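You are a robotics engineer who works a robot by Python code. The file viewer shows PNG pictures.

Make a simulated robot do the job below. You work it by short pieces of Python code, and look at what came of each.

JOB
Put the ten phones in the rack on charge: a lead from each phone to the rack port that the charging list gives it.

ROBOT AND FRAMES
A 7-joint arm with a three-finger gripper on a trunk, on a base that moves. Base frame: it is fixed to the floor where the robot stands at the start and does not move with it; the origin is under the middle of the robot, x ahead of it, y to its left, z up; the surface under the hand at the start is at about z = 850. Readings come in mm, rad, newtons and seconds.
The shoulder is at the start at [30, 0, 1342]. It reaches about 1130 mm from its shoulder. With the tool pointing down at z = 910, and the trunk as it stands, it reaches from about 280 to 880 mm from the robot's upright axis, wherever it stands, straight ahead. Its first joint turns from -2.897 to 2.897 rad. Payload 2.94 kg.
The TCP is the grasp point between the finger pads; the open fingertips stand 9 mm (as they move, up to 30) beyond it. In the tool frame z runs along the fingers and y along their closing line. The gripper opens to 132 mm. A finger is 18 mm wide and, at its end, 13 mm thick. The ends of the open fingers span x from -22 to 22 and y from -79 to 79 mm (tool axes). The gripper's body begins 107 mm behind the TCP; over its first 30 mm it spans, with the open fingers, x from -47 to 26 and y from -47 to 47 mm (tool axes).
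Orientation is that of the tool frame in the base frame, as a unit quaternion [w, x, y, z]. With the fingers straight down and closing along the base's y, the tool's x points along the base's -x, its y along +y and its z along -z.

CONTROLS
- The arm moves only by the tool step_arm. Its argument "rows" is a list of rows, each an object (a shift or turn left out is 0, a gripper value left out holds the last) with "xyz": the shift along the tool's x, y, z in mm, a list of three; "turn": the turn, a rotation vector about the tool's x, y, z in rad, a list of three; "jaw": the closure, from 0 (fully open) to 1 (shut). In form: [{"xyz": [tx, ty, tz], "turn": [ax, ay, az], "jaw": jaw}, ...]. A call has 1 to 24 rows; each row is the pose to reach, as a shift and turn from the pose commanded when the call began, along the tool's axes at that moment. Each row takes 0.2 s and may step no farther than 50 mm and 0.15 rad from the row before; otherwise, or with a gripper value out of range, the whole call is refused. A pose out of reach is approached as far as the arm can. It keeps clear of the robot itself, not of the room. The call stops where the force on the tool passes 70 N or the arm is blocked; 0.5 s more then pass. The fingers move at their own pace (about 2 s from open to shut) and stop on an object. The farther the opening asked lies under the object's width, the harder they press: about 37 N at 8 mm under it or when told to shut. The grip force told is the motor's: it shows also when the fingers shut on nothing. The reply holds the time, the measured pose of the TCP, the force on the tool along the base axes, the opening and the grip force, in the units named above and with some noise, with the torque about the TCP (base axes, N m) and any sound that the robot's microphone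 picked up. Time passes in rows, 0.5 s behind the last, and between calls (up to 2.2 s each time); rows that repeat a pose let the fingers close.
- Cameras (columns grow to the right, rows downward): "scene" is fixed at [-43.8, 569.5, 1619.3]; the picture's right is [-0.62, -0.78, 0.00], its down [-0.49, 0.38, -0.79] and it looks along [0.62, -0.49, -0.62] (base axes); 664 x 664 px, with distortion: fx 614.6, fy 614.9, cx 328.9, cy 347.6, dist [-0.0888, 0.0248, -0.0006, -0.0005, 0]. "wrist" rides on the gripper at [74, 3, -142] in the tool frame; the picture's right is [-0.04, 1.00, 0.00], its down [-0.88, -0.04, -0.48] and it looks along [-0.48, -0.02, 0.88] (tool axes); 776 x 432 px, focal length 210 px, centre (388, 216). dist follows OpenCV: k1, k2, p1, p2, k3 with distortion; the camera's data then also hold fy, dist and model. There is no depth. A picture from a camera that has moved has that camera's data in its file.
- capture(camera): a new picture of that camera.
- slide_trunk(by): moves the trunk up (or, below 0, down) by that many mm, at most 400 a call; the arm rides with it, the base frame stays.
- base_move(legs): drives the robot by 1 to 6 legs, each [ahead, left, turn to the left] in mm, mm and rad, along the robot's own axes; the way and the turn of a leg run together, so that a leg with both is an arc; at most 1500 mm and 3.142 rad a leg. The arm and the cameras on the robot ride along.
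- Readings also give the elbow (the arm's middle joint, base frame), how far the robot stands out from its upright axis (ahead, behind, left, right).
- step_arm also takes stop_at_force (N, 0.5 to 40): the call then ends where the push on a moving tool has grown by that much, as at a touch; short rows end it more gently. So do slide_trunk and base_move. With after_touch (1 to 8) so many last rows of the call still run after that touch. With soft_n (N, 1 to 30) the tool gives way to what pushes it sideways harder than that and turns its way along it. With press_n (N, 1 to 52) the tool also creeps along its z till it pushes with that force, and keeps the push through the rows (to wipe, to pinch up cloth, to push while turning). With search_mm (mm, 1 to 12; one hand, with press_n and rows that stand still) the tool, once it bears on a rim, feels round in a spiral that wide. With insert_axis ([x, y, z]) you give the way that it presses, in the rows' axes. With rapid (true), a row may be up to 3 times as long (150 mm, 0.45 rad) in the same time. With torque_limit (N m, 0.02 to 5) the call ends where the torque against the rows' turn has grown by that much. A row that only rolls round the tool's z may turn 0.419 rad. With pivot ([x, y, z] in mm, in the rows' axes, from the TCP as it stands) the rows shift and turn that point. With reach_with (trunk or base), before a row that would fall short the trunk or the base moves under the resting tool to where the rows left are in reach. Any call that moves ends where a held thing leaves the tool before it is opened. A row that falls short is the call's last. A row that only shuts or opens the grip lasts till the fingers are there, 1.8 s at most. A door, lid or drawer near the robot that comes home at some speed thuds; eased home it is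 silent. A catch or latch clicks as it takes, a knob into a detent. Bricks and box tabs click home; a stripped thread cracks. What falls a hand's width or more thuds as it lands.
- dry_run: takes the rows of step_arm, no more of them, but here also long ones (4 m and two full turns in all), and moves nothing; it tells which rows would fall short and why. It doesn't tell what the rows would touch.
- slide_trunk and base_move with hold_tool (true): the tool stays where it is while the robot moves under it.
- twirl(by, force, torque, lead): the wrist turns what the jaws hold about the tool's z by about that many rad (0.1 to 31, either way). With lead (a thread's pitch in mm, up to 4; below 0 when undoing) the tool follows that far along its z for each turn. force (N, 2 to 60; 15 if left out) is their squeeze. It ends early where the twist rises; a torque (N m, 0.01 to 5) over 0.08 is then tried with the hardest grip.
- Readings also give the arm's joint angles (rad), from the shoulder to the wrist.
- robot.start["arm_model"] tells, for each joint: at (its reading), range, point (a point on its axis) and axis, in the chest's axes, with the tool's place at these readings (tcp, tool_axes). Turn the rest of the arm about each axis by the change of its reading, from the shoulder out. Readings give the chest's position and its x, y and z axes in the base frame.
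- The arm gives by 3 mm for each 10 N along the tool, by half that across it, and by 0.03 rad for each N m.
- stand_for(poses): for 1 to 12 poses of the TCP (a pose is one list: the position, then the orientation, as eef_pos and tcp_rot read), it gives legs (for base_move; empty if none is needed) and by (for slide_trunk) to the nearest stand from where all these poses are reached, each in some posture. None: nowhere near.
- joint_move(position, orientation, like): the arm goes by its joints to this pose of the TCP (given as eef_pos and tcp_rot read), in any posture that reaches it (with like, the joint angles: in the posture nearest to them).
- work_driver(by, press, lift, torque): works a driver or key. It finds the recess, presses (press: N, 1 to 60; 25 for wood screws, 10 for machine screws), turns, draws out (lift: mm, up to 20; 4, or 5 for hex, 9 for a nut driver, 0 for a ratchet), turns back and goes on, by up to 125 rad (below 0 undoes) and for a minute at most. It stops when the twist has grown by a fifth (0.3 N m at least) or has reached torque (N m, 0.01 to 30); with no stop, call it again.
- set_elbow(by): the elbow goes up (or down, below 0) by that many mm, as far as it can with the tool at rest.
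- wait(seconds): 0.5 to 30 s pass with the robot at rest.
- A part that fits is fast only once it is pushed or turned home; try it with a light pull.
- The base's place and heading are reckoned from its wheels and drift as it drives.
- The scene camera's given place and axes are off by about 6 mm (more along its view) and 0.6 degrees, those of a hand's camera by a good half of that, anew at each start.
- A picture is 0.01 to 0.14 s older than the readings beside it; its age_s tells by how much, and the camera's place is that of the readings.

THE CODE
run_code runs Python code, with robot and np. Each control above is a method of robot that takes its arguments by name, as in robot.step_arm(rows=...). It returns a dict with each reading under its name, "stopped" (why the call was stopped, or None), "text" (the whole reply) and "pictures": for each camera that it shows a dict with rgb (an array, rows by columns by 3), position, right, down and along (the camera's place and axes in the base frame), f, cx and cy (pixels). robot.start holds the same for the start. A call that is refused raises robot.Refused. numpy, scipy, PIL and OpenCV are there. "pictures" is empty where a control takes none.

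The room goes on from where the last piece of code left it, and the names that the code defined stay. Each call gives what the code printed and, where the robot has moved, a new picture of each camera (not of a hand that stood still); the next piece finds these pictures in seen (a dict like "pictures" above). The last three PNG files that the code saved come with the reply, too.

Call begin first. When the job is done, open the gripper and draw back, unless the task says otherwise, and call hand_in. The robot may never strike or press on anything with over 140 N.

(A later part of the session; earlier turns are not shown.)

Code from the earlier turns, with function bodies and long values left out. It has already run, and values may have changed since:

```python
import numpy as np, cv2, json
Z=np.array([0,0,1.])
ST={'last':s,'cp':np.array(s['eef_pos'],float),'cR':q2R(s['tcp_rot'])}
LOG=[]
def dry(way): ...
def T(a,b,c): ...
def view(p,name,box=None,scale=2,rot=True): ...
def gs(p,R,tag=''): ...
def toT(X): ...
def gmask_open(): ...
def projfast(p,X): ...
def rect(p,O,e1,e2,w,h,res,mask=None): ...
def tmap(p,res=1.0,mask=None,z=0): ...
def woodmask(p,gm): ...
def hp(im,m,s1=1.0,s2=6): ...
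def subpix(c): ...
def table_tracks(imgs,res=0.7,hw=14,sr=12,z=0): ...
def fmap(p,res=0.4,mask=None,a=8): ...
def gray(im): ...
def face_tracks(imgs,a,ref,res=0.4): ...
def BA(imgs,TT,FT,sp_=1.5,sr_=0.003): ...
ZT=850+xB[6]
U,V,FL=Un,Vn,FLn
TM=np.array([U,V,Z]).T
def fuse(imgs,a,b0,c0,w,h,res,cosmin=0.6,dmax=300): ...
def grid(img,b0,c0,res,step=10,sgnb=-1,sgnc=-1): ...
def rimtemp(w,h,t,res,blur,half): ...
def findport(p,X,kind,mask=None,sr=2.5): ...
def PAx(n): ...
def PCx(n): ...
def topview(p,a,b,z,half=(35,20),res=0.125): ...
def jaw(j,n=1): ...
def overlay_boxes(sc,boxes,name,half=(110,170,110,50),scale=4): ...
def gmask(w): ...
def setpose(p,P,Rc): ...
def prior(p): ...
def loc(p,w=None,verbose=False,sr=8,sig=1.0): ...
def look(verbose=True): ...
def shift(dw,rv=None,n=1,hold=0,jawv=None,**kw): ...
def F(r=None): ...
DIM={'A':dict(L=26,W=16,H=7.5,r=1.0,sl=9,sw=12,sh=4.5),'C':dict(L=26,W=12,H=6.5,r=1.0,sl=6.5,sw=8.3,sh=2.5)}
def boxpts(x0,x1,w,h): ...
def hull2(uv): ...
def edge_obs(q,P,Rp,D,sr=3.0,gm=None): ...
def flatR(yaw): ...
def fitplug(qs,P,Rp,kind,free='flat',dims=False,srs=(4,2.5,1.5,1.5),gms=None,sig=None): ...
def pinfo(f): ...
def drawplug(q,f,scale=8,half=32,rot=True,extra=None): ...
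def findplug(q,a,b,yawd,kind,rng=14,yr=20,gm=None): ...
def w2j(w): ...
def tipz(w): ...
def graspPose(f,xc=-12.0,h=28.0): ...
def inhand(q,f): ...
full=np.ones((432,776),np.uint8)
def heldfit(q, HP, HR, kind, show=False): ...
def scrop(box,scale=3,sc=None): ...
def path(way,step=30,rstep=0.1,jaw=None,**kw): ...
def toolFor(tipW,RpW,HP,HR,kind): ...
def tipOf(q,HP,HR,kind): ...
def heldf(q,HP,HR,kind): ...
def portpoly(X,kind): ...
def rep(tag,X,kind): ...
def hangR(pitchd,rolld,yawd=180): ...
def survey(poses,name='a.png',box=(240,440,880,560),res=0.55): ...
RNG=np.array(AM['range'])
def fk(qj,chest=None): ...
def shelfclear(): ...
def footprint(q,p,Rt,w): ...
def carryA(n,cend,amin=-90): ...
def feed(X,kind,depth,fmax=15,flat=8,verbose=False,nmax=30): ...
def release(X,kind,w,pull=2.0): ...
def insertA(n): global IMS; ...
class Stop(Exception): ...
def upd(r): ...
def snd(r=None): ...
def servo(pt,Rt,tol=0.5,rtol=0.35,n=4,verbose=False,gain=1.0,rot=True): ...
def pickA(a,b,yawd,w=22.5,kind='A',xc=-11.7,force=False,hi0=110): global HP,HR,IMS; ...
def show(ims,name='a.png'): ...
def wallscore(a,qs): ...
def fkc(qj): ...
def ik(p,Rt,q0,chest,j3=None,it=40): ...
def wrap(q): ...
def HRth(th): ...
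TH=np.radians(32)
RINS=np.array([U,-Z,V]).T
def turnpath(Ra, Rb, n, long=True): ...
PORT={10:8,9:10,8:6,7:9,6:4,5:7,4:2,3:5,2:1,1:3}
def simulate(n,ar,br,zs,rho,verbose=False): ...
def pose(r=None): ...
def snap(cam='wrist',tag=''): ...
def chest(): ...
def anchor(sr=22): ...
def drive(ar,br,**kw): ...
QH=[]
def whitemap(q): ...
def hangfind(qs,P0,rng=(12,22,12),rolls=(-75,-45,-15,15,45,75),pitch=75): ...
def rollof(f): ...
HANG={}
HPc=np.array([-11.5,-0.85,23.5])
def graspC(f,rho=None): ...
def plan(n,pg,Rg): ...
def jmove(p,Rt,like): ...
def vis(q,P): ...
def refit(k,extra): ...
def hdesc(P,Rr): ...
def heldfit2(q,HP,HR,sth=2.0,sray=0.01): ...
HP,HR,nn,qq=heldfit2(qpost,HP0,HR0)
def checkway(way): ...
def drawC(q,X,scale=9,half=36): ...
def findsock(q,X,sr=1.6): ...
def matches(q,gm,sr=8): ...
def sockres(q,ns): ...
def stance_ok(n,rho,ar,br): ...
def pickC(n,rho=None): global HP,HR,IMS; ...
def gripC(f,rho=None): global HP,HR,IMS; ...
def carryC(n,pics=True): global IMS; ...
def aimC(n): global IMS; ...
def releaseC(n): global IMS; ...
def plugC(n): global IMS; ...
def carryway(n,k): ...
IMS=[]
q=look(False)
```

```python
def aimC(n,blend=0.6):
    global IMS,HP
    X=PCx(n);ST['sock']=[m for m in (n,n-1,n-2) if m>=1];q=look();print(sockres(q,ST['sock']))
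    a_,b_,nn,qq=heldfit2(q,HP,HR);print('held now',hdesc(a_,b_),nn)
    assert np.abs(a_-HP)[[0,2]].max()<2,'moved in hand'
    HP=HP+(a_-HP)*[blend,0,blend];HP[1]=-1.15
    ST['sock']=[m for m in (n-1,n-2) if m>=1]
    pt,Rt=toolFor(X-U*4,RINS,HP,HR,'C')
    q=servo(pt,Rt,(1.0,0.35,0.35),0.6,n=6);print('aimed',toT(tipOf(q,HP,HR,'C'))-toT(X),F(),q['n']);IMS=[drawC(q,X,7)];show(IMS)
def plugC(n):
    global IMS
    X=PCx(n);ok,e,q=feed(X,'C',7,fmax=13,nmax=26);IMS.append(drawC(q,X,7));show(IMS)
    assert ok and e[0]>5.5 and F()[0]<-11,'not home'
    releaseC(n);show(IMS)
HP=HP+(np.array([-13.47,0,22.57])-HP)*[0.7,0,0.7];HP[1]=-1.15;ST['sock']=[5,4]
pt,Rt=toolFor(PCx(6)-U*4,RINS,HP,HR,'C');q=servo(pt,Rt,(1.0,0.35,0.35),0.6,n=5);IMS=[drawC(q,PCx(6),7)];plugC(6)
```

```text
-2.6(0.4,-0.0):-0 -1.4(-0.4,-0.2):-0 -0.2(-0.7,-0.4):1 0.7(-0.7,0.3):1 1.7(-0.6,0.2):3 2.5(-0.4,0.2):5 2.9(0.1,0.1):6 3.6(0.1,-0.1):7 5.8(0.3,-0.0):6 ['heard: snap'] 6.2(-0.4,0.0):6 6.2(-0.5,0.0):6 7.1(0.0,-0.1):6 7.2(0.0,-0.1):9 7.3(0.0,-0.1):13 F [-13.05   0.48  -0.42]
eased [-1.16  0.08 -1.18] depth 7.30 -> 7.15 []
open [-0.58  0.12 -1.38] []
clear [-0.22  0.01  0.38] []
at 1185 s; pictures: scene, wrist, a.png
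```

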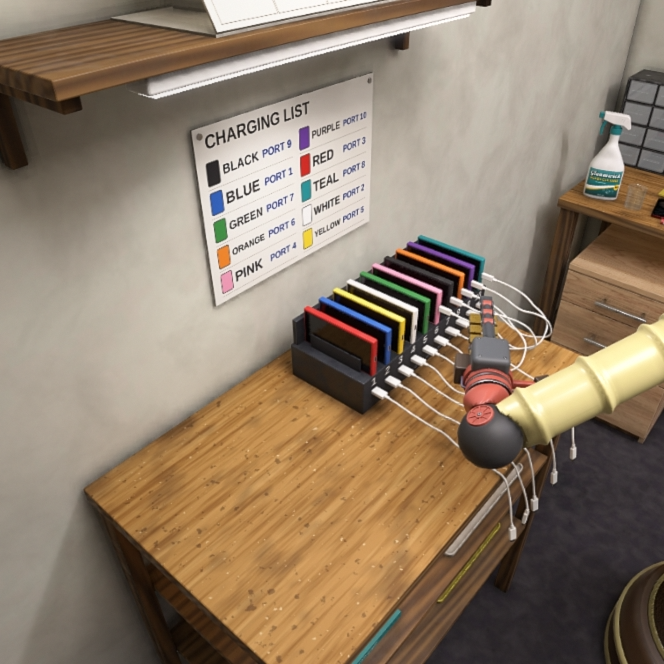

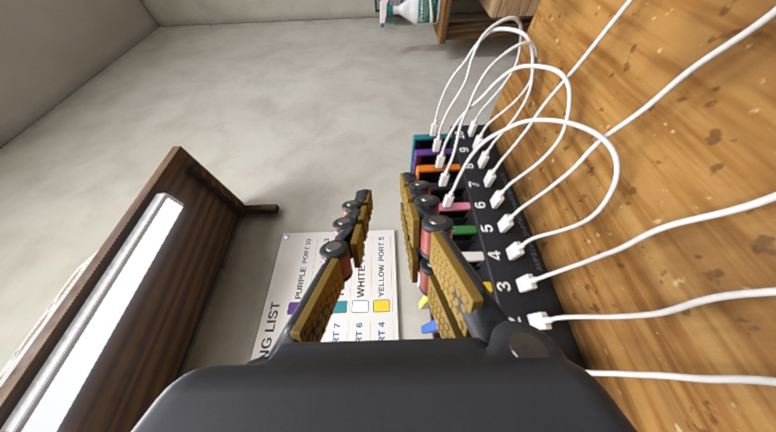

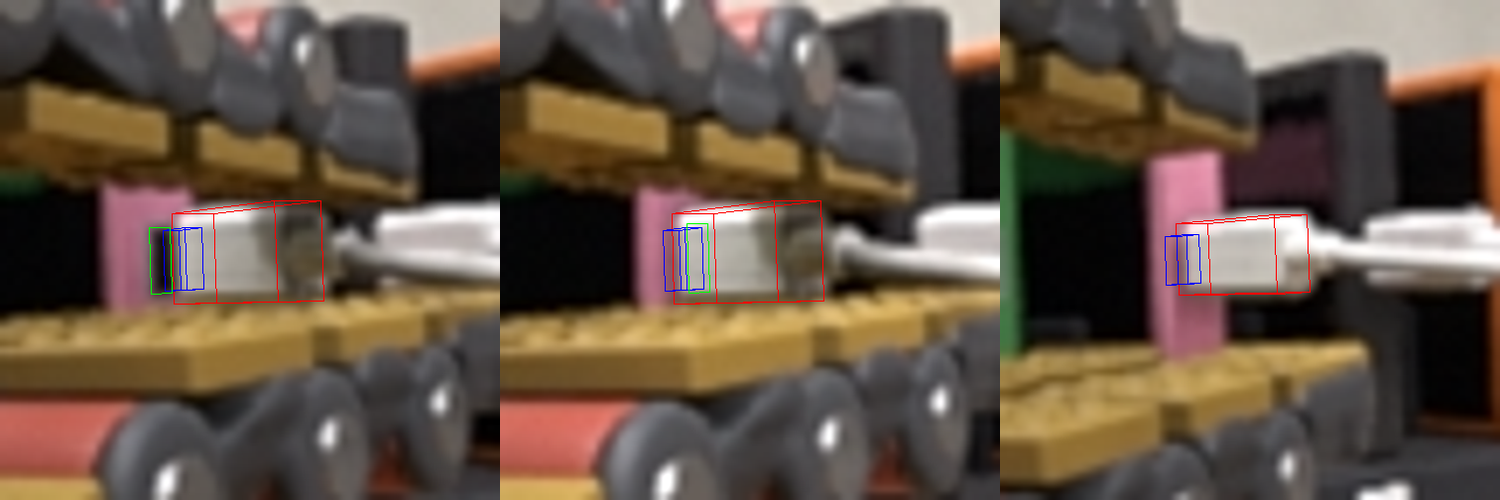

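```python
def restance(ar,br):
    drive(ar,br,hold_tool=True);upd(robot.wait(seconds=1));anchor(14)
print(stance_ok(5,10,-810,-380),stance_ok(5,25,-810,-380))
restance(-810,-380)
pickC(5);I=IMS[-1:]
carryC(5,False);aimC(5);IMS=I+IMS;plugC(5)
```

```text
(True, (np.float64(0.3), 7, np.float64(0.46), np.float64(0.0), [1.0, -0.5, 2.7], [1.6, -1.6, -2.6])) (True, (np.float64(0.32), 6, np.float64(0.69), np.float64(0.0), [1.5, -0.7, 2.5], [1.6, -1.6, -2.6]))
base [-193.0, -476.4, -0.011] [-808.66 -385.29   99.28] []
anchor (47, 4, 0.13) [-1.25  2.39  0.14] [ 0.05  0.18 -0.08]
anchor (47, 4, 0.13) [0.   0.03 0.14] [ 0.05  0.18 -0.01]
margins [1.87 1.   1.   0.33 0.66 0.31 0.49] min|j6| 0.66 err 0.000
before P [-308.06 -267.78 -102.76] yaw -179.1 pitch -76.2 roll 21.3 n 59/2 med 0.05 grow -0.16
now    P [-307.12 -267.73 -105.95] yaw -176.4 pitch -77.6 roll 20.0 n 62/2 med 0.08 grow 0.05 (48, 0, 0.08) (26, 0, 0.1)
Traceback (most recent call last):
  File "code77", line 6, in <module>
    pickC(5);I=IMS[-1:]
    ~~~~~^^^
  File "code67", line 14, in pickC
    moved=np.linalg.norm(f2['P']-HANG[k]['P']);assert moved<2.5,'plug has moved'
                                                      ^^^^^^^^^
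AssertionError: plug has moved
at 1203 s; pictures: scene, wrist, a.png
```

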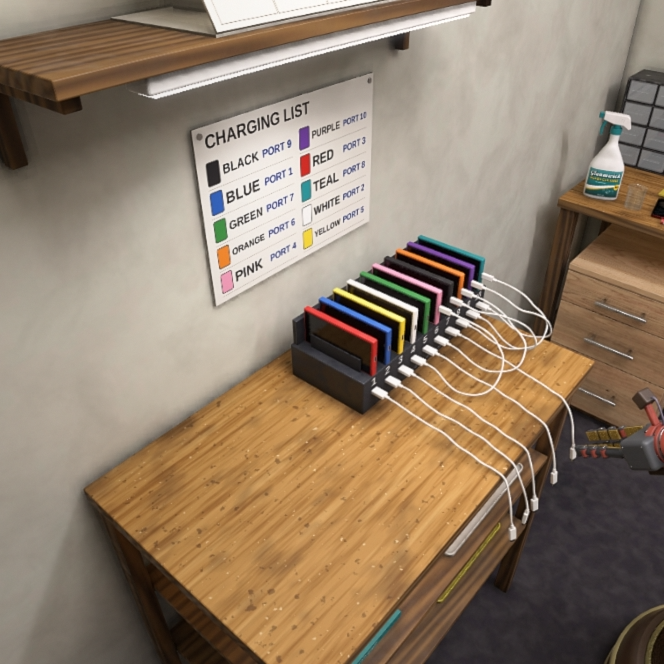

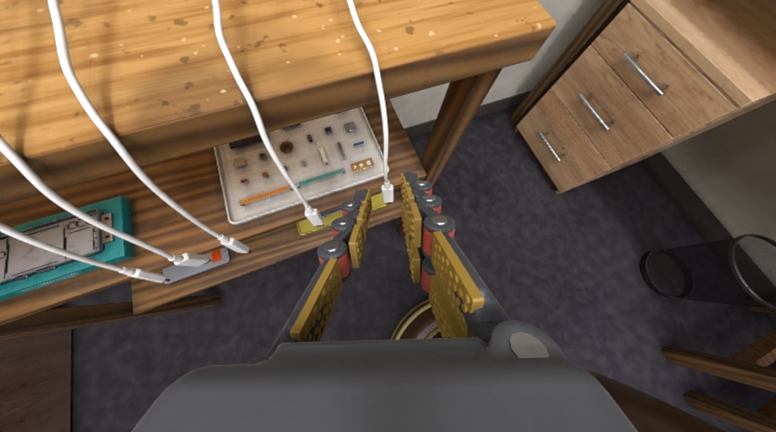

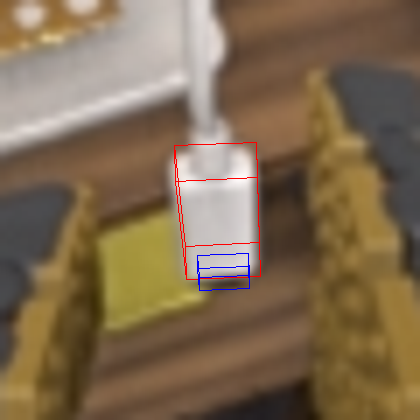

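```python
def freshfit(k,pg,Rg,extra):
    qs=list(extra)
    for dy in (-65,65):
        path([(pg-Rg[:,2]*65+Rg[:,1]*dy-Rg[:,0]*10,Rg)],step=20);upd(robot.wait(seconds=0.5));qs.append(look(False))
    path([(pg-Rg[:,2]*65,Rg),(pg-Rg[:,2]*48,Rg)],step=20);upd(robot.wait(seconds=0.5));qs.append(look(False))
    f=HANG[k];f=fitplug(qs,f['P'],f['R'],'C',free='6',srs=(3,2,1.2,1.0),sig=[0.02,0.02,0.02,0.1,0.1,0.1],gms=[full]*len(qs));print('fresh',pinfo(f),[q['n'] for q in qs])
    return f,qs
pg,Rg=graspC(HANG[7]);f,qs=freshfit(7,pg,Rg,[loc(LOG[-2]),loc(LOG[-1])] if LOG[-1]['cam']=='wrist' else [])
show([drawplug(q,f,7,22,False) for q in qs],'b.png');IMS=[];gripC(f)
```

```text
fresh P [-308.54 -267.02 -102.39] yaw -179.4 pitch -75.8 roll 24.3 n 170/5 med 0.13 grow -0.17 [(48, 0, 0.08), (26, 0, 0.1), (21, 0, 0.14), (26, 0, 0.14), (24, 0, 0.1)]
pre P [-11.49  -1.13  23.69] theta 31.8 yaw -0.1 roll -0.1 [-0.13  0.32  0.27]
P [-11.75  -0.85  23.66] theta 31.9 yaw 0.4 roll -0.3 -> P [-10.91  -0.85  24.09] theta 32.8 yaw 1.5 roll -1.0 29 w 12.2 29.0
at 1215 s; pictures: scene, wrist, b.png, a.png
```

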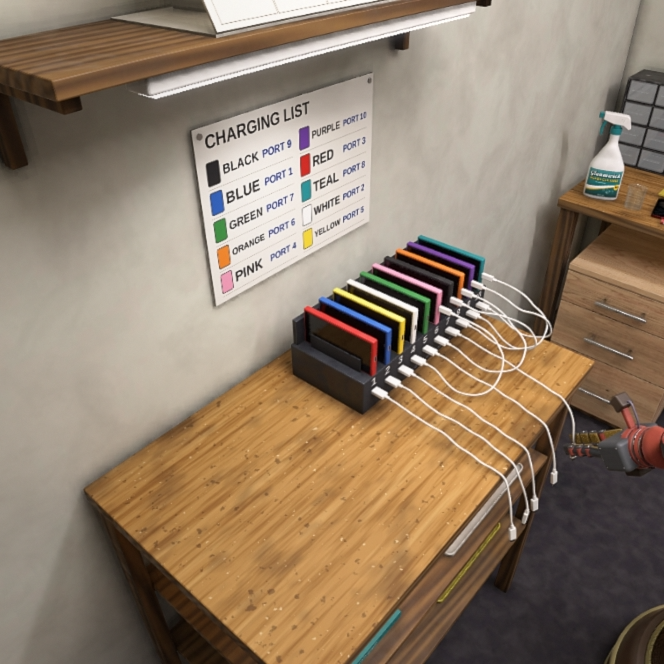

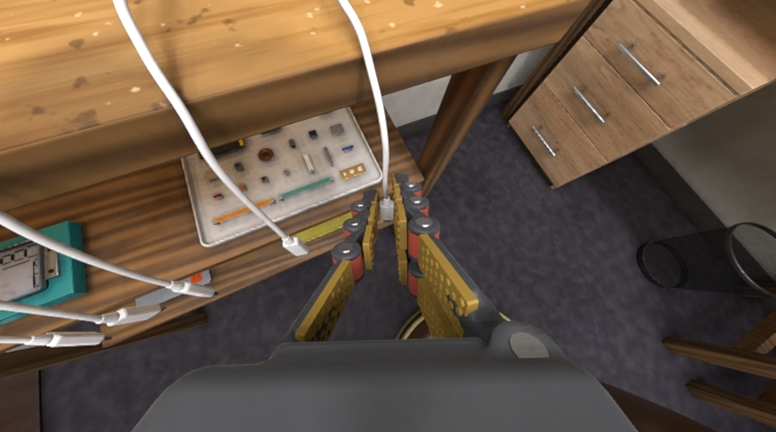

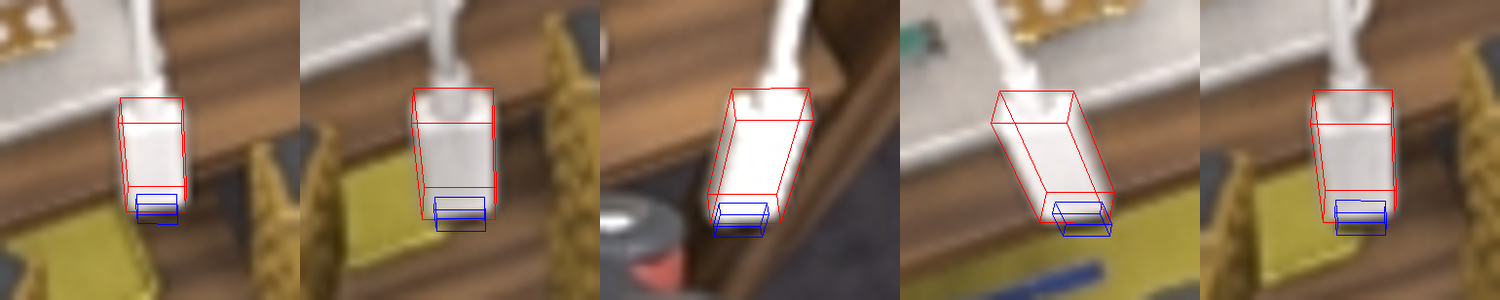

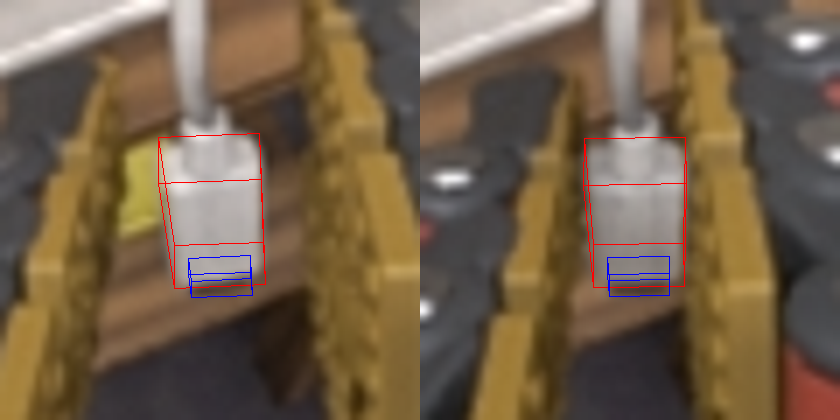

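```python
def pickC(n,rho=None,rhomin=None):
    global HP,HR,IMS
    k=PORT[n];ST['sock']=[];pg,Rg=graspC(HANG[k],rho);p0,Rs=pose()
    RR,roll=turnpath(Rg,Rs,17);RR=RR[::-1];ph=T(-345,toT(pg)[1]+15,170);pre2=pg-Rg[:,2]*110
    way=[(p0+(ph-p0)*t,R_) for t,R_ in zip(np.linspace(0,1,17),RR)][1:]+[(pre2+Z*60,Rg),(pre2,Rg)]
    assert checkway(way+[(pg,Rg)])
    path(way,step=35,rstep=0.14,jaw=w2j(26));upd(robot.wait(seconds=1));qa=look(False)
    print('before',pinfo(HANG[k]));f,qs=freshfit(k,pg,Rg,[qa]);show([drawplug(q,f,7,22,False) for q in qs],'b.png');IMS=[]
    assert np.linalg.norm(f['P']-HANG[k]['P'])<5 and f['rms']<0.2,'plug has moved'
    gripC(f,rho)
carryC(5,False);aimC(5);plugC(5)
```

```text
margins [1.95 1.21 1.   0.43 0.77 0.32 0.43] min|j6| 0.71 err 0.000
carried [-0.831, 0.838, 0.131, 1.279, 1.621, -1.632, -2.491] [0.17 0.27 0.13] 12.2
loc (23, 5, 0.2) tool [ -59.96 -176.87  110.58] d prior [0.26 1.09 0.49] d eef [0.31 0.95 0.29] rot [0.02 0.06 0.11]
{5: [-0.0, -0.03, -0.01], 4: [0.0, -0.27, -0.16], 3: [0.0, -0.25, -0.15]}
held now P [-11.55  -1.9   23.76] theta 32.6 yaw 1.9 roll -1.2 26
aimed [-4.18  0.49  0.69] [0.29 0.46 0.1 ] (23, 4, 0.16)
-2.9(-0.0,-0.3):-0 -0.8(0.3,-0.7):0 0.1(-0.0,-0.6):1 0.9(-0.1,-0.7):2 1.3(-0.1,-0.7):3 1.9(-0.1,-0.5):5 2.9(-0.1,-0.2):6 3.3(-0.2,-0.2):7 5.2(-0.2,-0.1):7 6.4(-0.2,-0.0):6 ['heard: snap'] 7.1(-0.2,0.1):7 7.1(-0.3,0.4):9 7.2(-0.2,0.1):13 F [-13.06   0.36  -0.55]
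eased [-2.68 -0.18 -1.13] depth 7.18 -> 7.22 []
open [-1.11 -0.03 -0.34] []
clear [-0.18  0.42 -0.15] []
at 1265 s; pictures: scene, wrist, a.png
```

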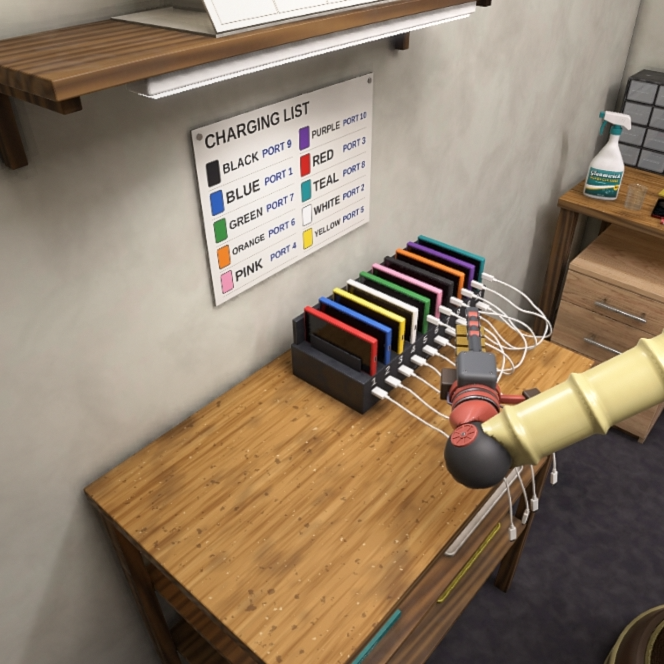

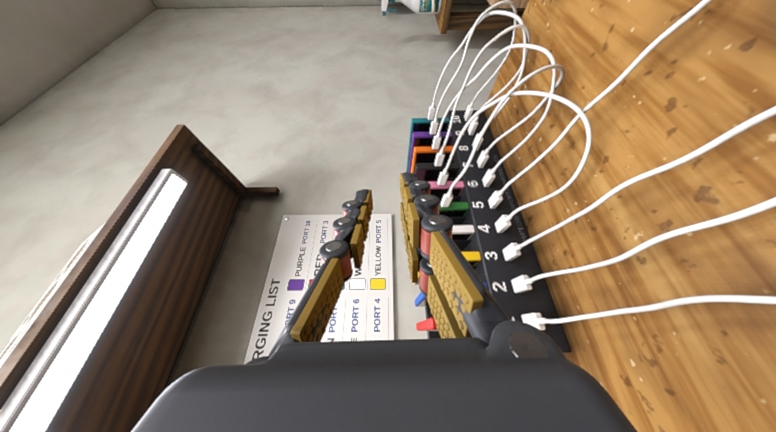

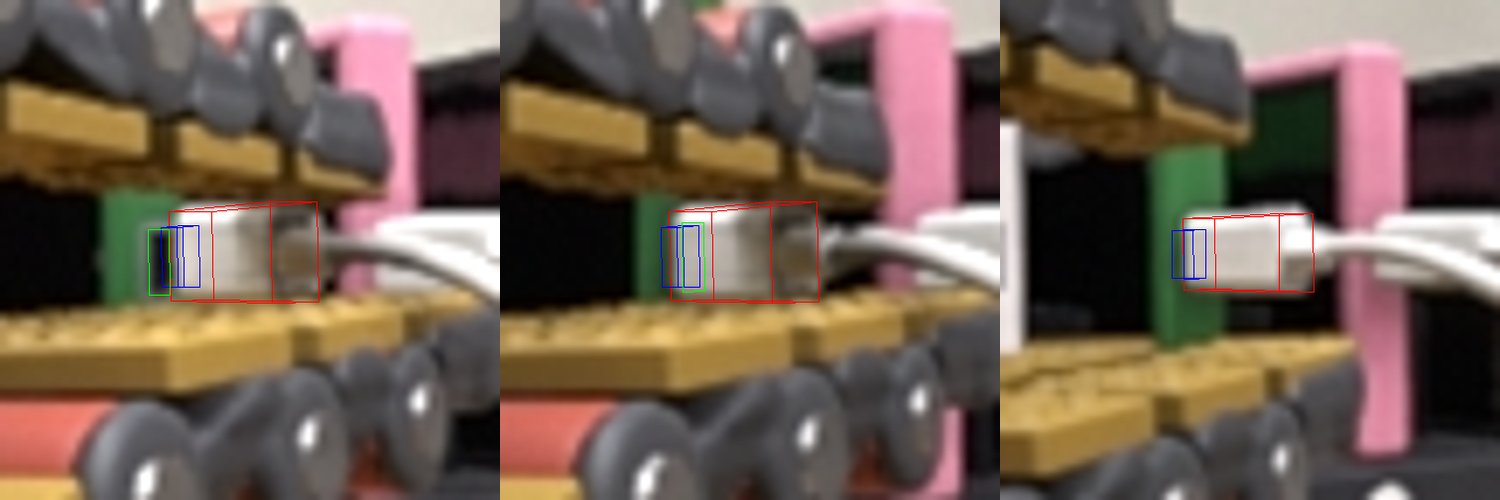

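```python
def trystance(n,f,rho,ar,br):
    pg,Rg=graspC(f,rho);c=T(ar,br,0);c[2]=chest()[2];Ri=RINS@HRth(TH).T;pi_=PCx(n)-U*19.5-Ri@HPc
    qq,e=ik(pi_,Ri,[-0.8,0.8,0.2,1.3,1.6,-1.6,-2.5],c,0.4,80);RR,_=turnpath(Rg,Ri,14);pm=pg.copy();pm[2]=ZT+120
    way=[(pg-Rg[:,2]*65+Rg[:,1]*65,Rg),(pg-Rg[:,2]*65-Rg[:,1]*65,Rg)]+[(pg+(pm-pg)*t,Rg) for t in np.linspace(0,1,5)]+[(pm+(pi_-U*90+Z*40-pm)*t,R_) for t,R_ in zip(np.linspace(0,1,14),RR)]+[(pi_,Ri)]
    Q=[];em=0
    for p,R_ in way[::-1]: qq,e=ik(p,R_,qq,c,0.5);Q.append(qq);em=max(em,e)
    Q=np.array(Q);mg=np.minimum(Q-RNG[:,0],RNG[:,1]-Q).min(0);return 'margin %.2f j%d min|j6| %.2f err %.3f'%(mg.min(),np.argmin(mg)+1,np.abs(Q[:,5]).min(),em),Q[-3,4:]
print(pinfo(HANG[2]))
for ar,br in [(-810,-380),(-770,-440),(-730,-470)]:
    for rho in (-14,-6): print(ar,br,rho,trystance(4,HANG[2],rho,ar,br))
```

```text
P [-307.68  -71.44 -101.49] yaw -78.8 pitch -89.8 roll 87.1 n 41/2 med 0.09 grow -0.04
-810 -380 -14 ('margin -0.03 j7 min|j6| 0.49 err 0.000', array([ 0.66, -0.84,  2.99]))
-810 -380 -6 ('margin 0.05 j7 min|j6| 0.64 err 0.000', array([ 0.91, -0.85,  2.92]))
-770 -440 -14 ('margin 0.05 j7 min|j6| 0.62 err 0.000', array([ 0.89, -0.84,  2.92]))
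-770 -440 -6 ('margin 0.12 j7 min|j6| 0.76 err 0.000', array([ 1.13, -0.87,  2.84]))
-730 -470 -14 ('margin 0.08 j7 min|j6| 0.72 err 0.000', array([ 1.04, -0.86,  2.88]))
-730 -470 -6 ('margin 0.14 j6 min|j6| 0.84 err 0.000', array([ 1.27, -0.89,  2.8 ]))
at 1265 s; pictures: none, as the robot has not moved
```

```python
restance(-765,-440)
k=2;fn=dict(HANG[2]);fn['R']=hangR(80,-8);pg,Rg=graspC(fn);p0,Rs=pose()
RR,roll=turnpath(Rg,Rs,17);RR=RR[::-1];ph=T(-345,toT(pg)[1]+15,170);pre2=pg-Rg[:,2]*110
way=[(p0+(ph-p0)*t,R_) for t,R_ in zip(np.linspace(0,1,17),RR)][1:]+[(pre2+Z*60,Rg),(pre2,Rg)]
assert checkway(way+[(pg,Rg)])
path(way,step=35,rstep=0.14,jaw=w2j(26));upd(robot.wait(seconds=1));qa=look(False)
f,qs=freshfit(2,pg,Rg,[qa]);print(ST['last']['joint angles'])
f=fitplug(qs+[q for q in QH[:3] if vis(q,f['P'])],f['P'],f['R'],'C',free='6',srs=(2,1.2,1.0),sig=[0.02,0.02,0.02,0.1,0.1,0.1],gms=[full]*7);print(pinfo(f),(TM.T@f['R']).round(2))
show([drawplug(q,f,7,22,False) for q in qs],'b.png')
```

```text
base [-136.6, -529.1, -0.009] [-764.31 -440.34   98.48] []
anchor (48, 4, 0.15) [ 1.11 -0.06  0.68] [0.06 0.15 0.05]
anchor (46, 4, 0.15) [-0.01  0.    0.7 ] [0.06 0.16 0.01]
margins [1.52 1.16 1.   0.4  0.75 0.21 0.33] min|j6| 0.62 err 0.000
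fresh P [-307.    -71.16 -101.83] yaw -8.7 pitch -89.9 roll 163.4 n 104/4 med 0.10 grow -0.16 [(31, 0, 0.1), (9, 0, 0.2), (23, 0, 0.11), (23, 0, 0.2)]
[-1.241, -0.276, 1.011, 1.805, 1.562, -0.621, 2.313]
P [-307.28  -71.32 -101.6 ] yaw 37.9 pitch -89.7 roll -151.5 n 145/6 med 0.14 grow -0.13 [[ 0.    0.16 -0.99]
 [ 0.   -0.99 -0.16]
 [-1.   -0.   -0.  ]]
at 1285 s; pictures: scene, wrist, b.png
```

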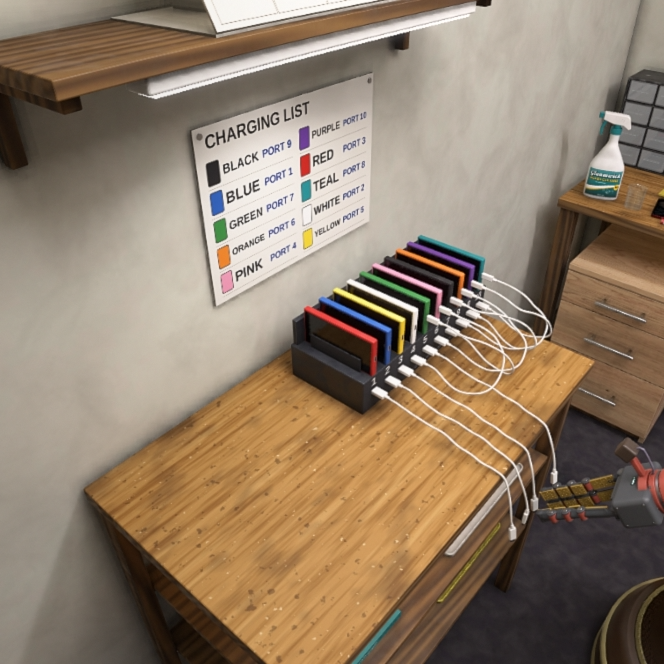

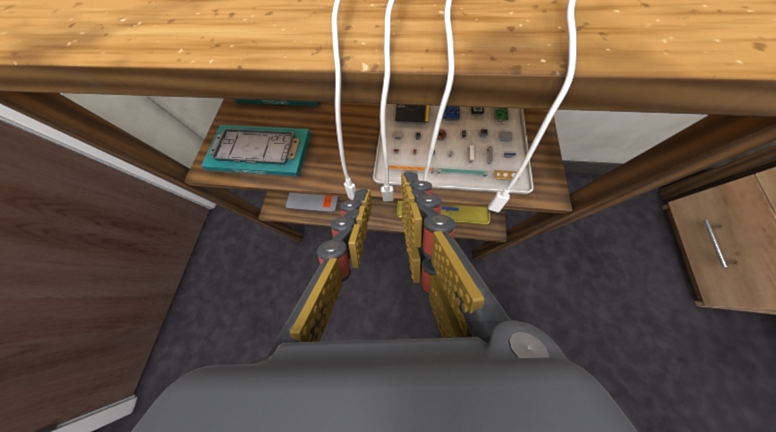

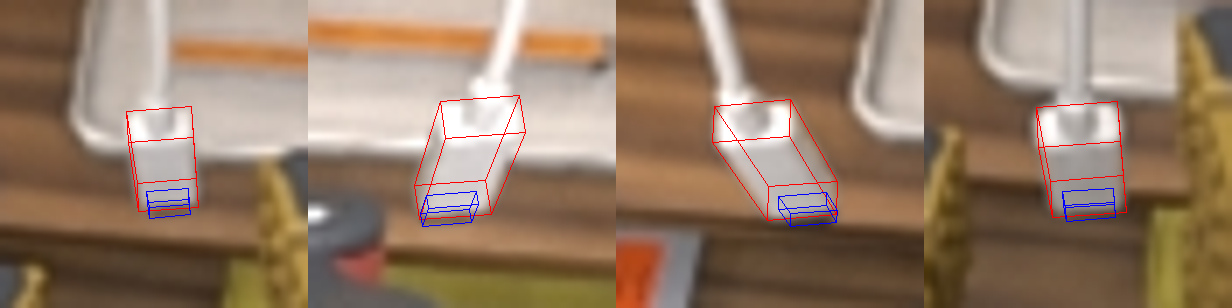

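```python
HANG[2]=f;pg,Rg=graspC(f);print(dry([(pg-Rg[:,2]*48,Rg),(pg,Rg)]))
path([(pg-Rg[:,2]*48,Rg)],step=15,rstep=0.05);print(ST['last']['joint angles']);assert ST['last']['joint angles'][6]<2.8
IMS=[];gripC(f);I=IMS[-1:]
carryC(4,False);aimC(4);IMS=I+IMS;plugC(4)
```

```text
every row is in reach
[-1.328, -0.335, 1.196, 1.77, 1.346, -0.817, 2.557]
pre P [-12.4   -1.22  23.12] theta 31.6 yaw 0.0 roll -0.1 [-0.24 -0.43 -0.01]
P [-12.18  -0.85  23.28] theta 32.0 yaw 0.4 roll -0.3 -> P [-12.14  -1.02  23.3 ] theta 31.9 yaw 0.6 roll -0.4 13 w 12.0 29.1
margins [1.62 1.29 1.   0.46 1.07 0.18 0.3 ] min|j6| 0.66 err 0.000
carried [-0.974, 0.915, 0.124, 1.129, 1.702, -1.768, -2.538] [ 0.31 -0.3  -0.21] 12.0
loc (19, 5, 0.26) tool [ -61.4  -137.97  111.5 ] d prior [-0.68  0.28  0.59] d eef [-0.54 -1.18  0.02] rot [-0.04 -0.03  0.09]
{4: [0.0, -0.06, -0.07], 3: [-0.0, -0.09, -0.06], 2: [-0.0, -0.07, 0.03]}
held now P [-13.62  -1.93  22.53] theta 31.8 yaw 0.9 roll -0.5 26
aimed [-4.34 -0.58 -0.12] [-0.07 -0.39  0.2 ] (18, 5, 0.31)
-3.1(0.3,-0.4):0 -2.4(0.6,0.5):-0 -0.7(0.2,-0.6):0 -0.3(0.4,1.0):0 1.0(0.2,0.6):1 1.8(0.2,0.3):3 2.0(0.1,0.2):5 3.2(0.1,-0.0):5 3.8(0.2,-0.2):7 3.9(-0.0,-0.2):7 5.6(0.0,-0.2):6 7.4(0.0,0.0):6 ['heard: snap'] 7.4(0.1,0.1):9 7.5(0.9,0.1):11 7.5(0.6,0.0):12 7.6(0.4,0.0):17 F [-16.71  -0.07   1.14]
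eased [-1.48  0.49 -0.55] depth 7.58 -> 7.48 []
open [-0.18 -0.29 -0.7 ] []
clear [-0.28  0.13  0.25] []
at 1346 s; pictures: scene, wrist, a.png
```

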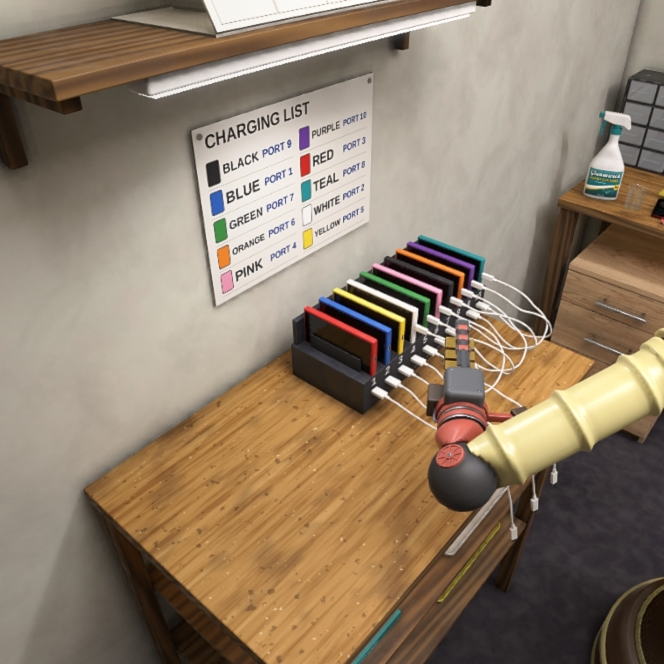

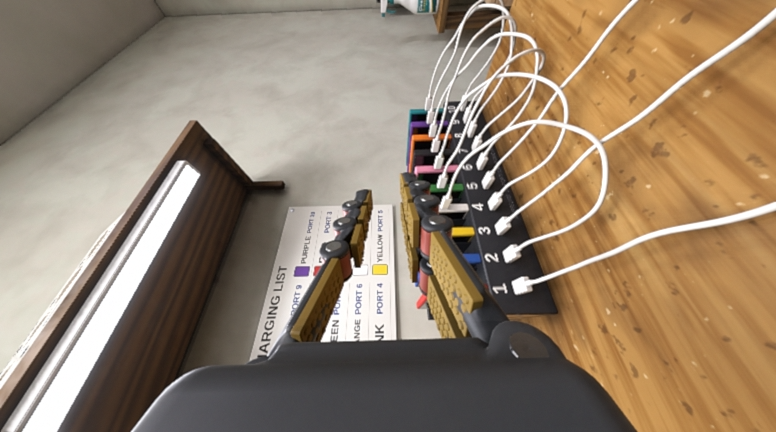

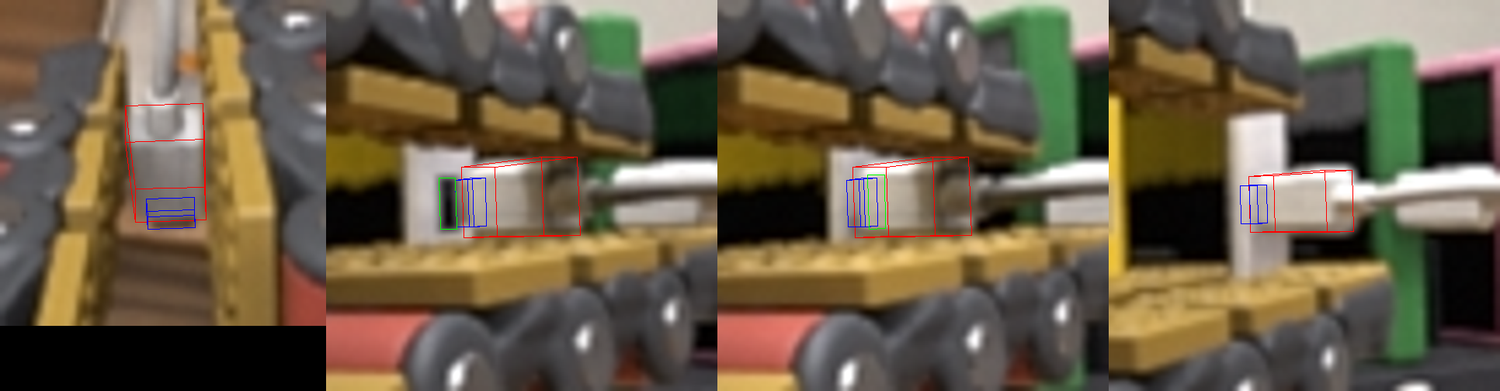

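```python
print(trystance(3,HANG[5],None,-810,-300))
restance(-810,-300)
pickC(3);I=IMS[-1:]
carryC(3,False);aimC(3);IMS=I+IMS;plugC(3)
```

```text
('margin 0.15 j4 min|j6| 0.66 err 0.000', array([ 1.32, -0.68,  2.62]))
base [-202.0, -400.2, -0.008] [-807.01 -303.67  100.18] []
anchor (45, 4, 0.1) [-1.46  3.92  0.62] [0.14 0.2  0.14]
anchor (46, 4, 0.11) [-0.03 -0.07  0.62] [0.16 0.2  0.02]
margins [1.87 0.99 1.   0.3  0.69 0.32 0.4 ] min|j6| 0.68 err 0.000
before P [-307.95 -187.12 -103.39] yaw 177.8 pitch -77.8 roll 18.0 n 68/3 med 0.10 grow -0.19
fresh P [-306.52 -187.24 -103.22] yaw 178.4 pitch -78.2 roll 10.3 n 129/4 med 0.08 grow -0.18 [(47, 0, 0.1), (21, 0, 0.23), (15, 0, 0.11), (29, 0, 0.17)]
pre P [-11.17  -0.57  23.99] theta 32.4 yaw -0.0 roll -0.1 [ 0.19 -0.18  0.09]
P [-11.04  -0.85  23.86] theta 32.3 yaw 0.4 roll -0.3 -> P [-11.28  -0.95  23.74] theta 32.3 yaw 0.7 roll -0.4 14 w 12.0 30.0
margins [1.95 1.11 1.   0.31 0.86 0.31 0.45] min|j6| 0.53 err 0.000
carried [-0.827, 0.846, 0.106, 1.292, 1.625, -1.635, -2.471] [ 0.42 -0.05  0.28] 12.0
loc (16, 6, 0.25) tool [-59.17 -99.14 113.32] d prior [ 0.14 -1.18 -0.18] d eef [ 0.92 -1.47 -0.16] rot [ 0.14  0.22 -0.04]
{3: [-0.0, -0.29, -0.13], 2: [0.0, -0.23, -0.0], 1: [0.0, -0.19, -0.07]}
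held now P [-11.84  -2.    23.45] theta 32.2 yaw 1.1 roll -0.7 25
aimed [-4.35 -0.33 -0.56] [-0.72 -0.07 -0.9 ] (22, 6, 0.24)
-3.2(0.8,-0.1):-0 -2.0(0.1,-0.1):-0 -0.1(0.5,-0.1):1 0.4(0.7,-0.1):1 1.4(0.5,-0.1):3 2.4(0.5,-0.4):4 2.7(0.5,-0.3):6 3.0(0.5,-0.3):7 3.6(0.5,-0.3):8 5.7(0.5,-0.3):6 ['heard: snap'] 6.8(0.5,-0.3):6 7.0(0.9,-0.2):9 7.1(0.9,-0.3):10 7.2(0.9,-0.3):13 F [-13.44   0.01   1.69]
eased [-0.57  0.53  1.19] depth 7.18 -> 7.10 []
open [0.24 0.03 0.26] []
clear [-0.01  0.1  -0.07] []
at 1429 s; pictures: scene, wrist, b.png, a.png
```

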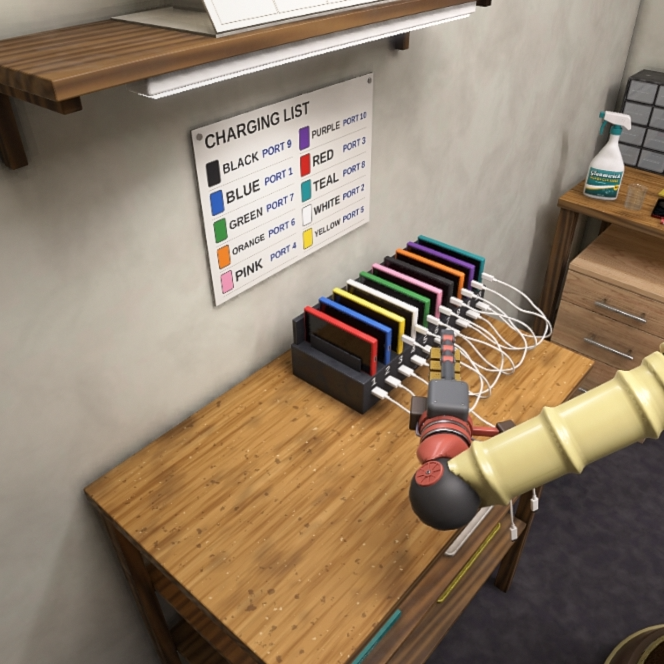

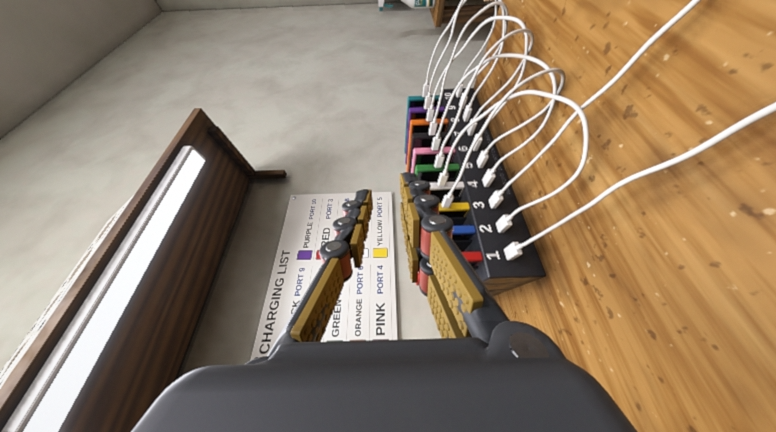

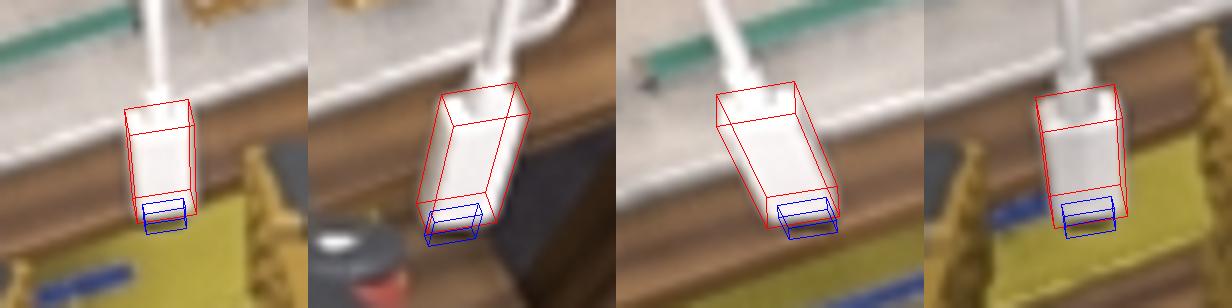

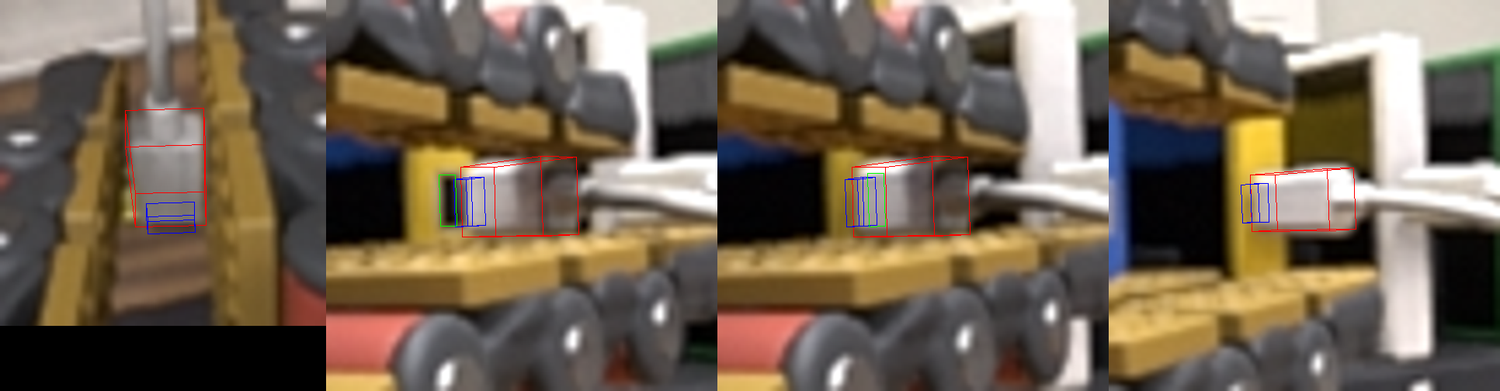

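```python
print(trystance(2,HANG[1],None,-810,-220),trystance(1,HANG[3],None,-810,-220))
restance(-810,-220)
pickC(2);I=IMS[-1:]
carryC(2,False);aimC(2);IMS=I+IMS;plugC(2)
```

```text
('margin 0.37 j6 min|j6| 0.86 err 0.000', array([ 1.85, -0.86,  2.38])) ('margin 0.23 j4 min|j6| 0.76 err 0.000', array([ 1.55, -0.76,  2.54]))
base [-218.5, -319.2, -0.0] [-809.92 -220.3    99.78] []
anchor (53, 4, 0.14) [0.06 0.33 0.53] [0.15 0.21 0.13]
anchor (55, 4, 0.15) [-0.05 -0.03  0.54] [0.16 0.21 0.01]
margins [1.72 1.24 1.   0.64 0.63 0.35 0.64] min|j6| 0.87 err 0.000
before P [-306.    -30.08 -105.61] yaw -178.6 pitch -77.0 roll 33.2 n 55/2 med 0.03 grow -0.17
fresh P [-306.87  -30.97 -104.67] yaw -179.9 pitch -73.0 roll 42.1 n 135/4 med 0.16 grow -0.37 [(43, 0, 0.14), (15, 0, 0.15), (14, 0, 0.18), (13, 0, 0.18)]
pre P [-10.58  -0.33  23.17] theta 32.4 yaw -0.2 roll -0.3 [-0.38  0.13  0.33]
P [-9.89 -0.85 23.52] theta 32.5 yaw 0.4 roll -0.3 -> P [-9.89 -0.85 23.52] theta 32.5 yaw 0.4 roll -0.3 0 w 12.1 28.5
margins [1.9  1.44 1.   0.78 0.58 0.36 0.51] min|j6| 1.05 err 0.000
carried [-0.778, 0.763, 0.175, 1.358, 1.597, -1.595, -2.417] [ 0.   -0.27  0.06] 12.1
loc (20, 4, 0.15) tool [-61.68 -56.86 112.11] d prior [-0.36 -0.03  0.65] d eef [ 0.31 -0.61  0.73] rot [ 0.04  0.09 -0.07]
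{2: [-0.0, -0.41, -0.4], 1: [-0.0, -0.34, 0.02]}
held now P [-9.89 -0.85 23.52] theta 32.5 yaw 0.4 roll -0.3 0
aimed [-3.38  0.58 -0.59] [-0.2  -0.57 -1.1 ] (16, 4, 0.16)
-3.0(-0.7,-0.7):0 -1.7(0.4,-0.8):0 -0.9(0.8,0.4):-0 -0.4(0.6,0.5):3 -0.1(0.5,0.2):8 F [-7.66  0.23  0.99]
Traceback (most recent call last):
  File "code84", line 5, in <module>
    carryC(2,False);aimC(2);IMS=I+IMS;plugC(2)
                                      ~~~~~^^^
  File "code76", line 14, in plugC
    assert ok and e[0]>5.5 and F()[0]<-11,'not home'
           ^^^^^^^^^^^^^^^^^^^^^^^^^^^^^^
AssertionError: not home
at 1494 s; pictures: scene, wrist, b.png, a.png
```

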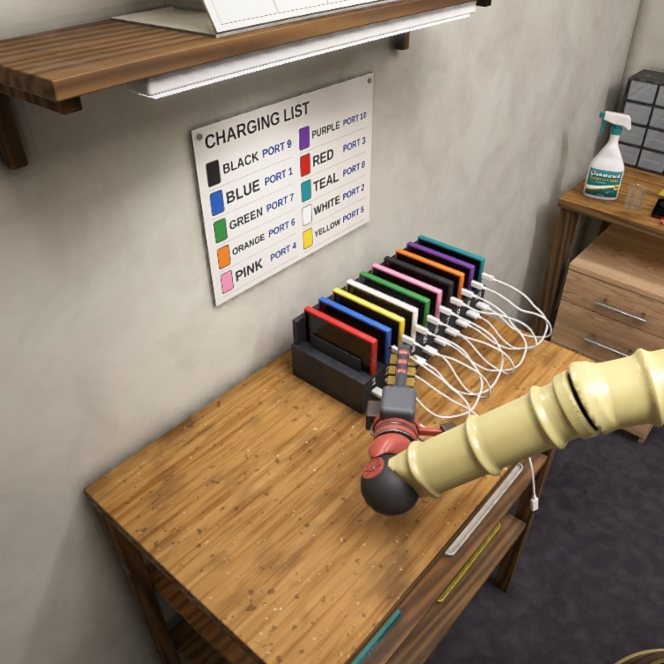

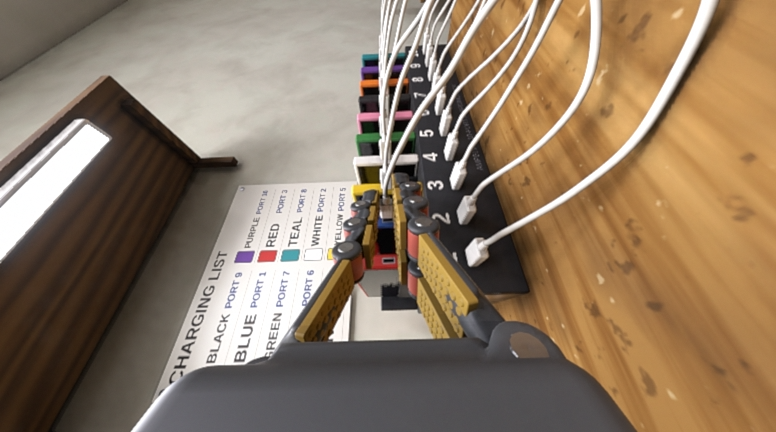

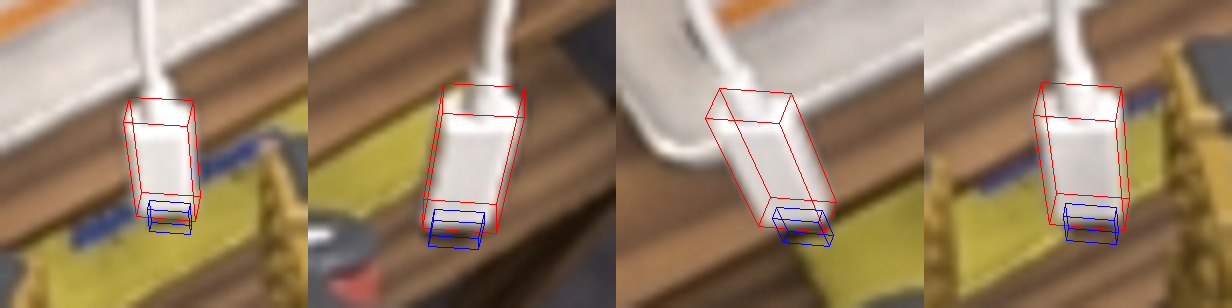

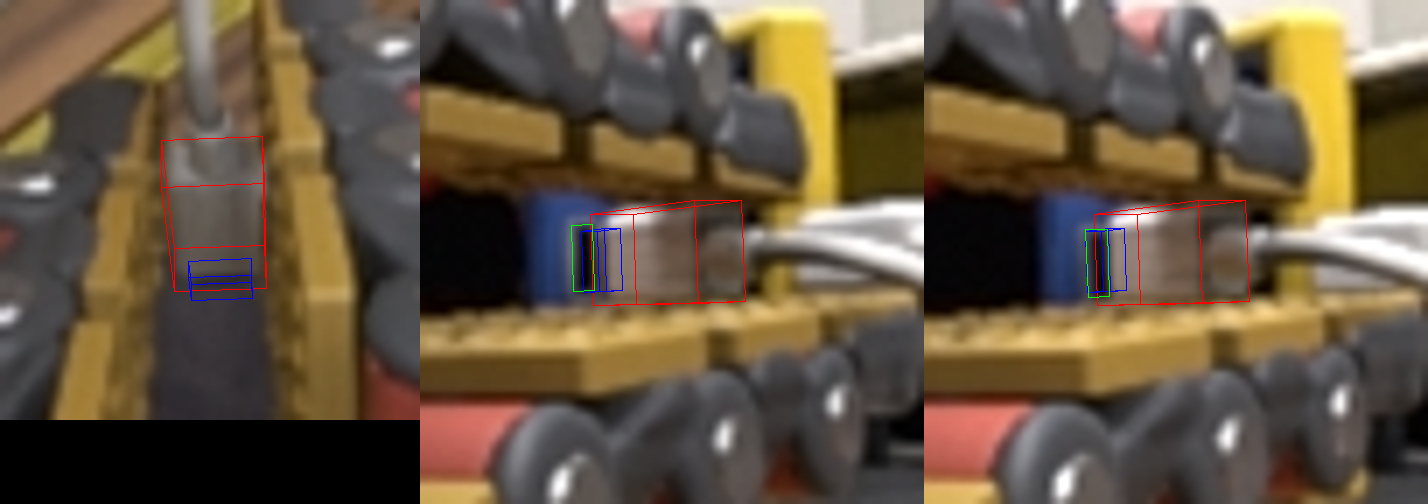

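```python
shift(-U*6,n=3);shift(-U*12,n=3,hold=2);ST['sock']=[2,1];q=look();print(F())
W=[p for p in LOG[-40:] if p['cam']=='wrist' and toT(p['tp'])[2]<30];print([(toT(p['tp']).round(0).tolist(),p['w']) for p in W])
ST['sock']=[];Wq=[loc(p) for p in W];free=[w for w in Wq if w['w']>15];held=[w for w in Wq if w['w']<15][-1]
qs=[x for x in QH[:3] if vis(x,HANG[1]['P'])]+free
f=fitplug(qs,HANG[1]['P'],HANG[1]['R'],'C',free='6',srs=(2,1.2,1.0),sig=[0.02,0.02,0.02,0.1,0.1,0.1],gms=[full]*len(qs));print(pinfo(f))
print('by all views',hdesc(*inhand(held,f)),'|',hdesc(*inhand(free[-1],f)))
h0,r0=inhand(free[-1],f)
qz=dict(q);qz['rgb']=np.clip(q['rgb']*1.5,0,255).astype(np.uint8)
for th in (32,36,40):
    a_,b_,nn,qq=heldfit2(qz,np.array([h0[0],-1.0,h0[2]]),HRth(np.radians(th)),sth=6);print(th,hdesc(a_,b_),nn)
show([np.rot90(drawplug(q,heldf(q,np.array([h0[0],-1.0,h0[2]]),HRth(np.arctan2(r0[2,0],-r0[0,0])),'C'),14,24,False),-1),np.rot90(drawplug(q,dict(P=heldf(q,h0,r0,'C')['P'],R=TM*0,D=DIM['C']),14,24,False),-1)])
```

```text
loc (17, 5, 0.17) tool [-56.47 -56.81 111.31] d prior [-0.25  0.67  0.05] d eef [-0.96 -1.09  0.62] rot [0.16 0.14 0.06]
[-0.18  0.15  0.17]
[([-376.0, 24.0, -5.0], 25.9), ([-324.0, 63.0, -54.0], 25.9), ([-389.0, -47.0, -35.0], 25.9), ([-342.0, 0.0, -50.0], 25.9), ([-341.0, 1.0, -52.0], 22.1), ([-320.0, -10.0, -66.0], 22.1), ([-320.0, -11.0, -68.0], 22.1), ([-320.0, -11.0, -68.0], 22.1), ([-311.0, -22.0, -81.0], 22.1), ([-312.0, -22.0, -79.0], 22.1), ([-311.0, -20.0, -81.0], 22.1), ([-311.0, -20.0, -81.0], 22.1), ([-312.0, -21.0, -82.0], 12.1)]
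P [-307.03  -30.72 -103.07] yaw -179.7 pitch -74.1 roll 36.0 n 365/14 med 0.24 grow -0.30
by all views P [-8.28 -0.26 22.54] theta 33.4 yaw 0.8 roll 5.9 | P [-9.68 -0.12 21.84] theta 33.3 yaw 0.5 roll 6.0
32 P [-8.34 -1.76 22.52] theta 31.0 yaw 1.7 roll -1.0 31
36 P [-8.89 -1.74 22.24] theta 34.7 yaw 2.0 roll -1.4 29
40 P [-9.66 -1.73 21.85] theta 39.2 yaw 2.5 roll -2.0 29
at 1497 s; pictures: scene, wrist, a.png
```

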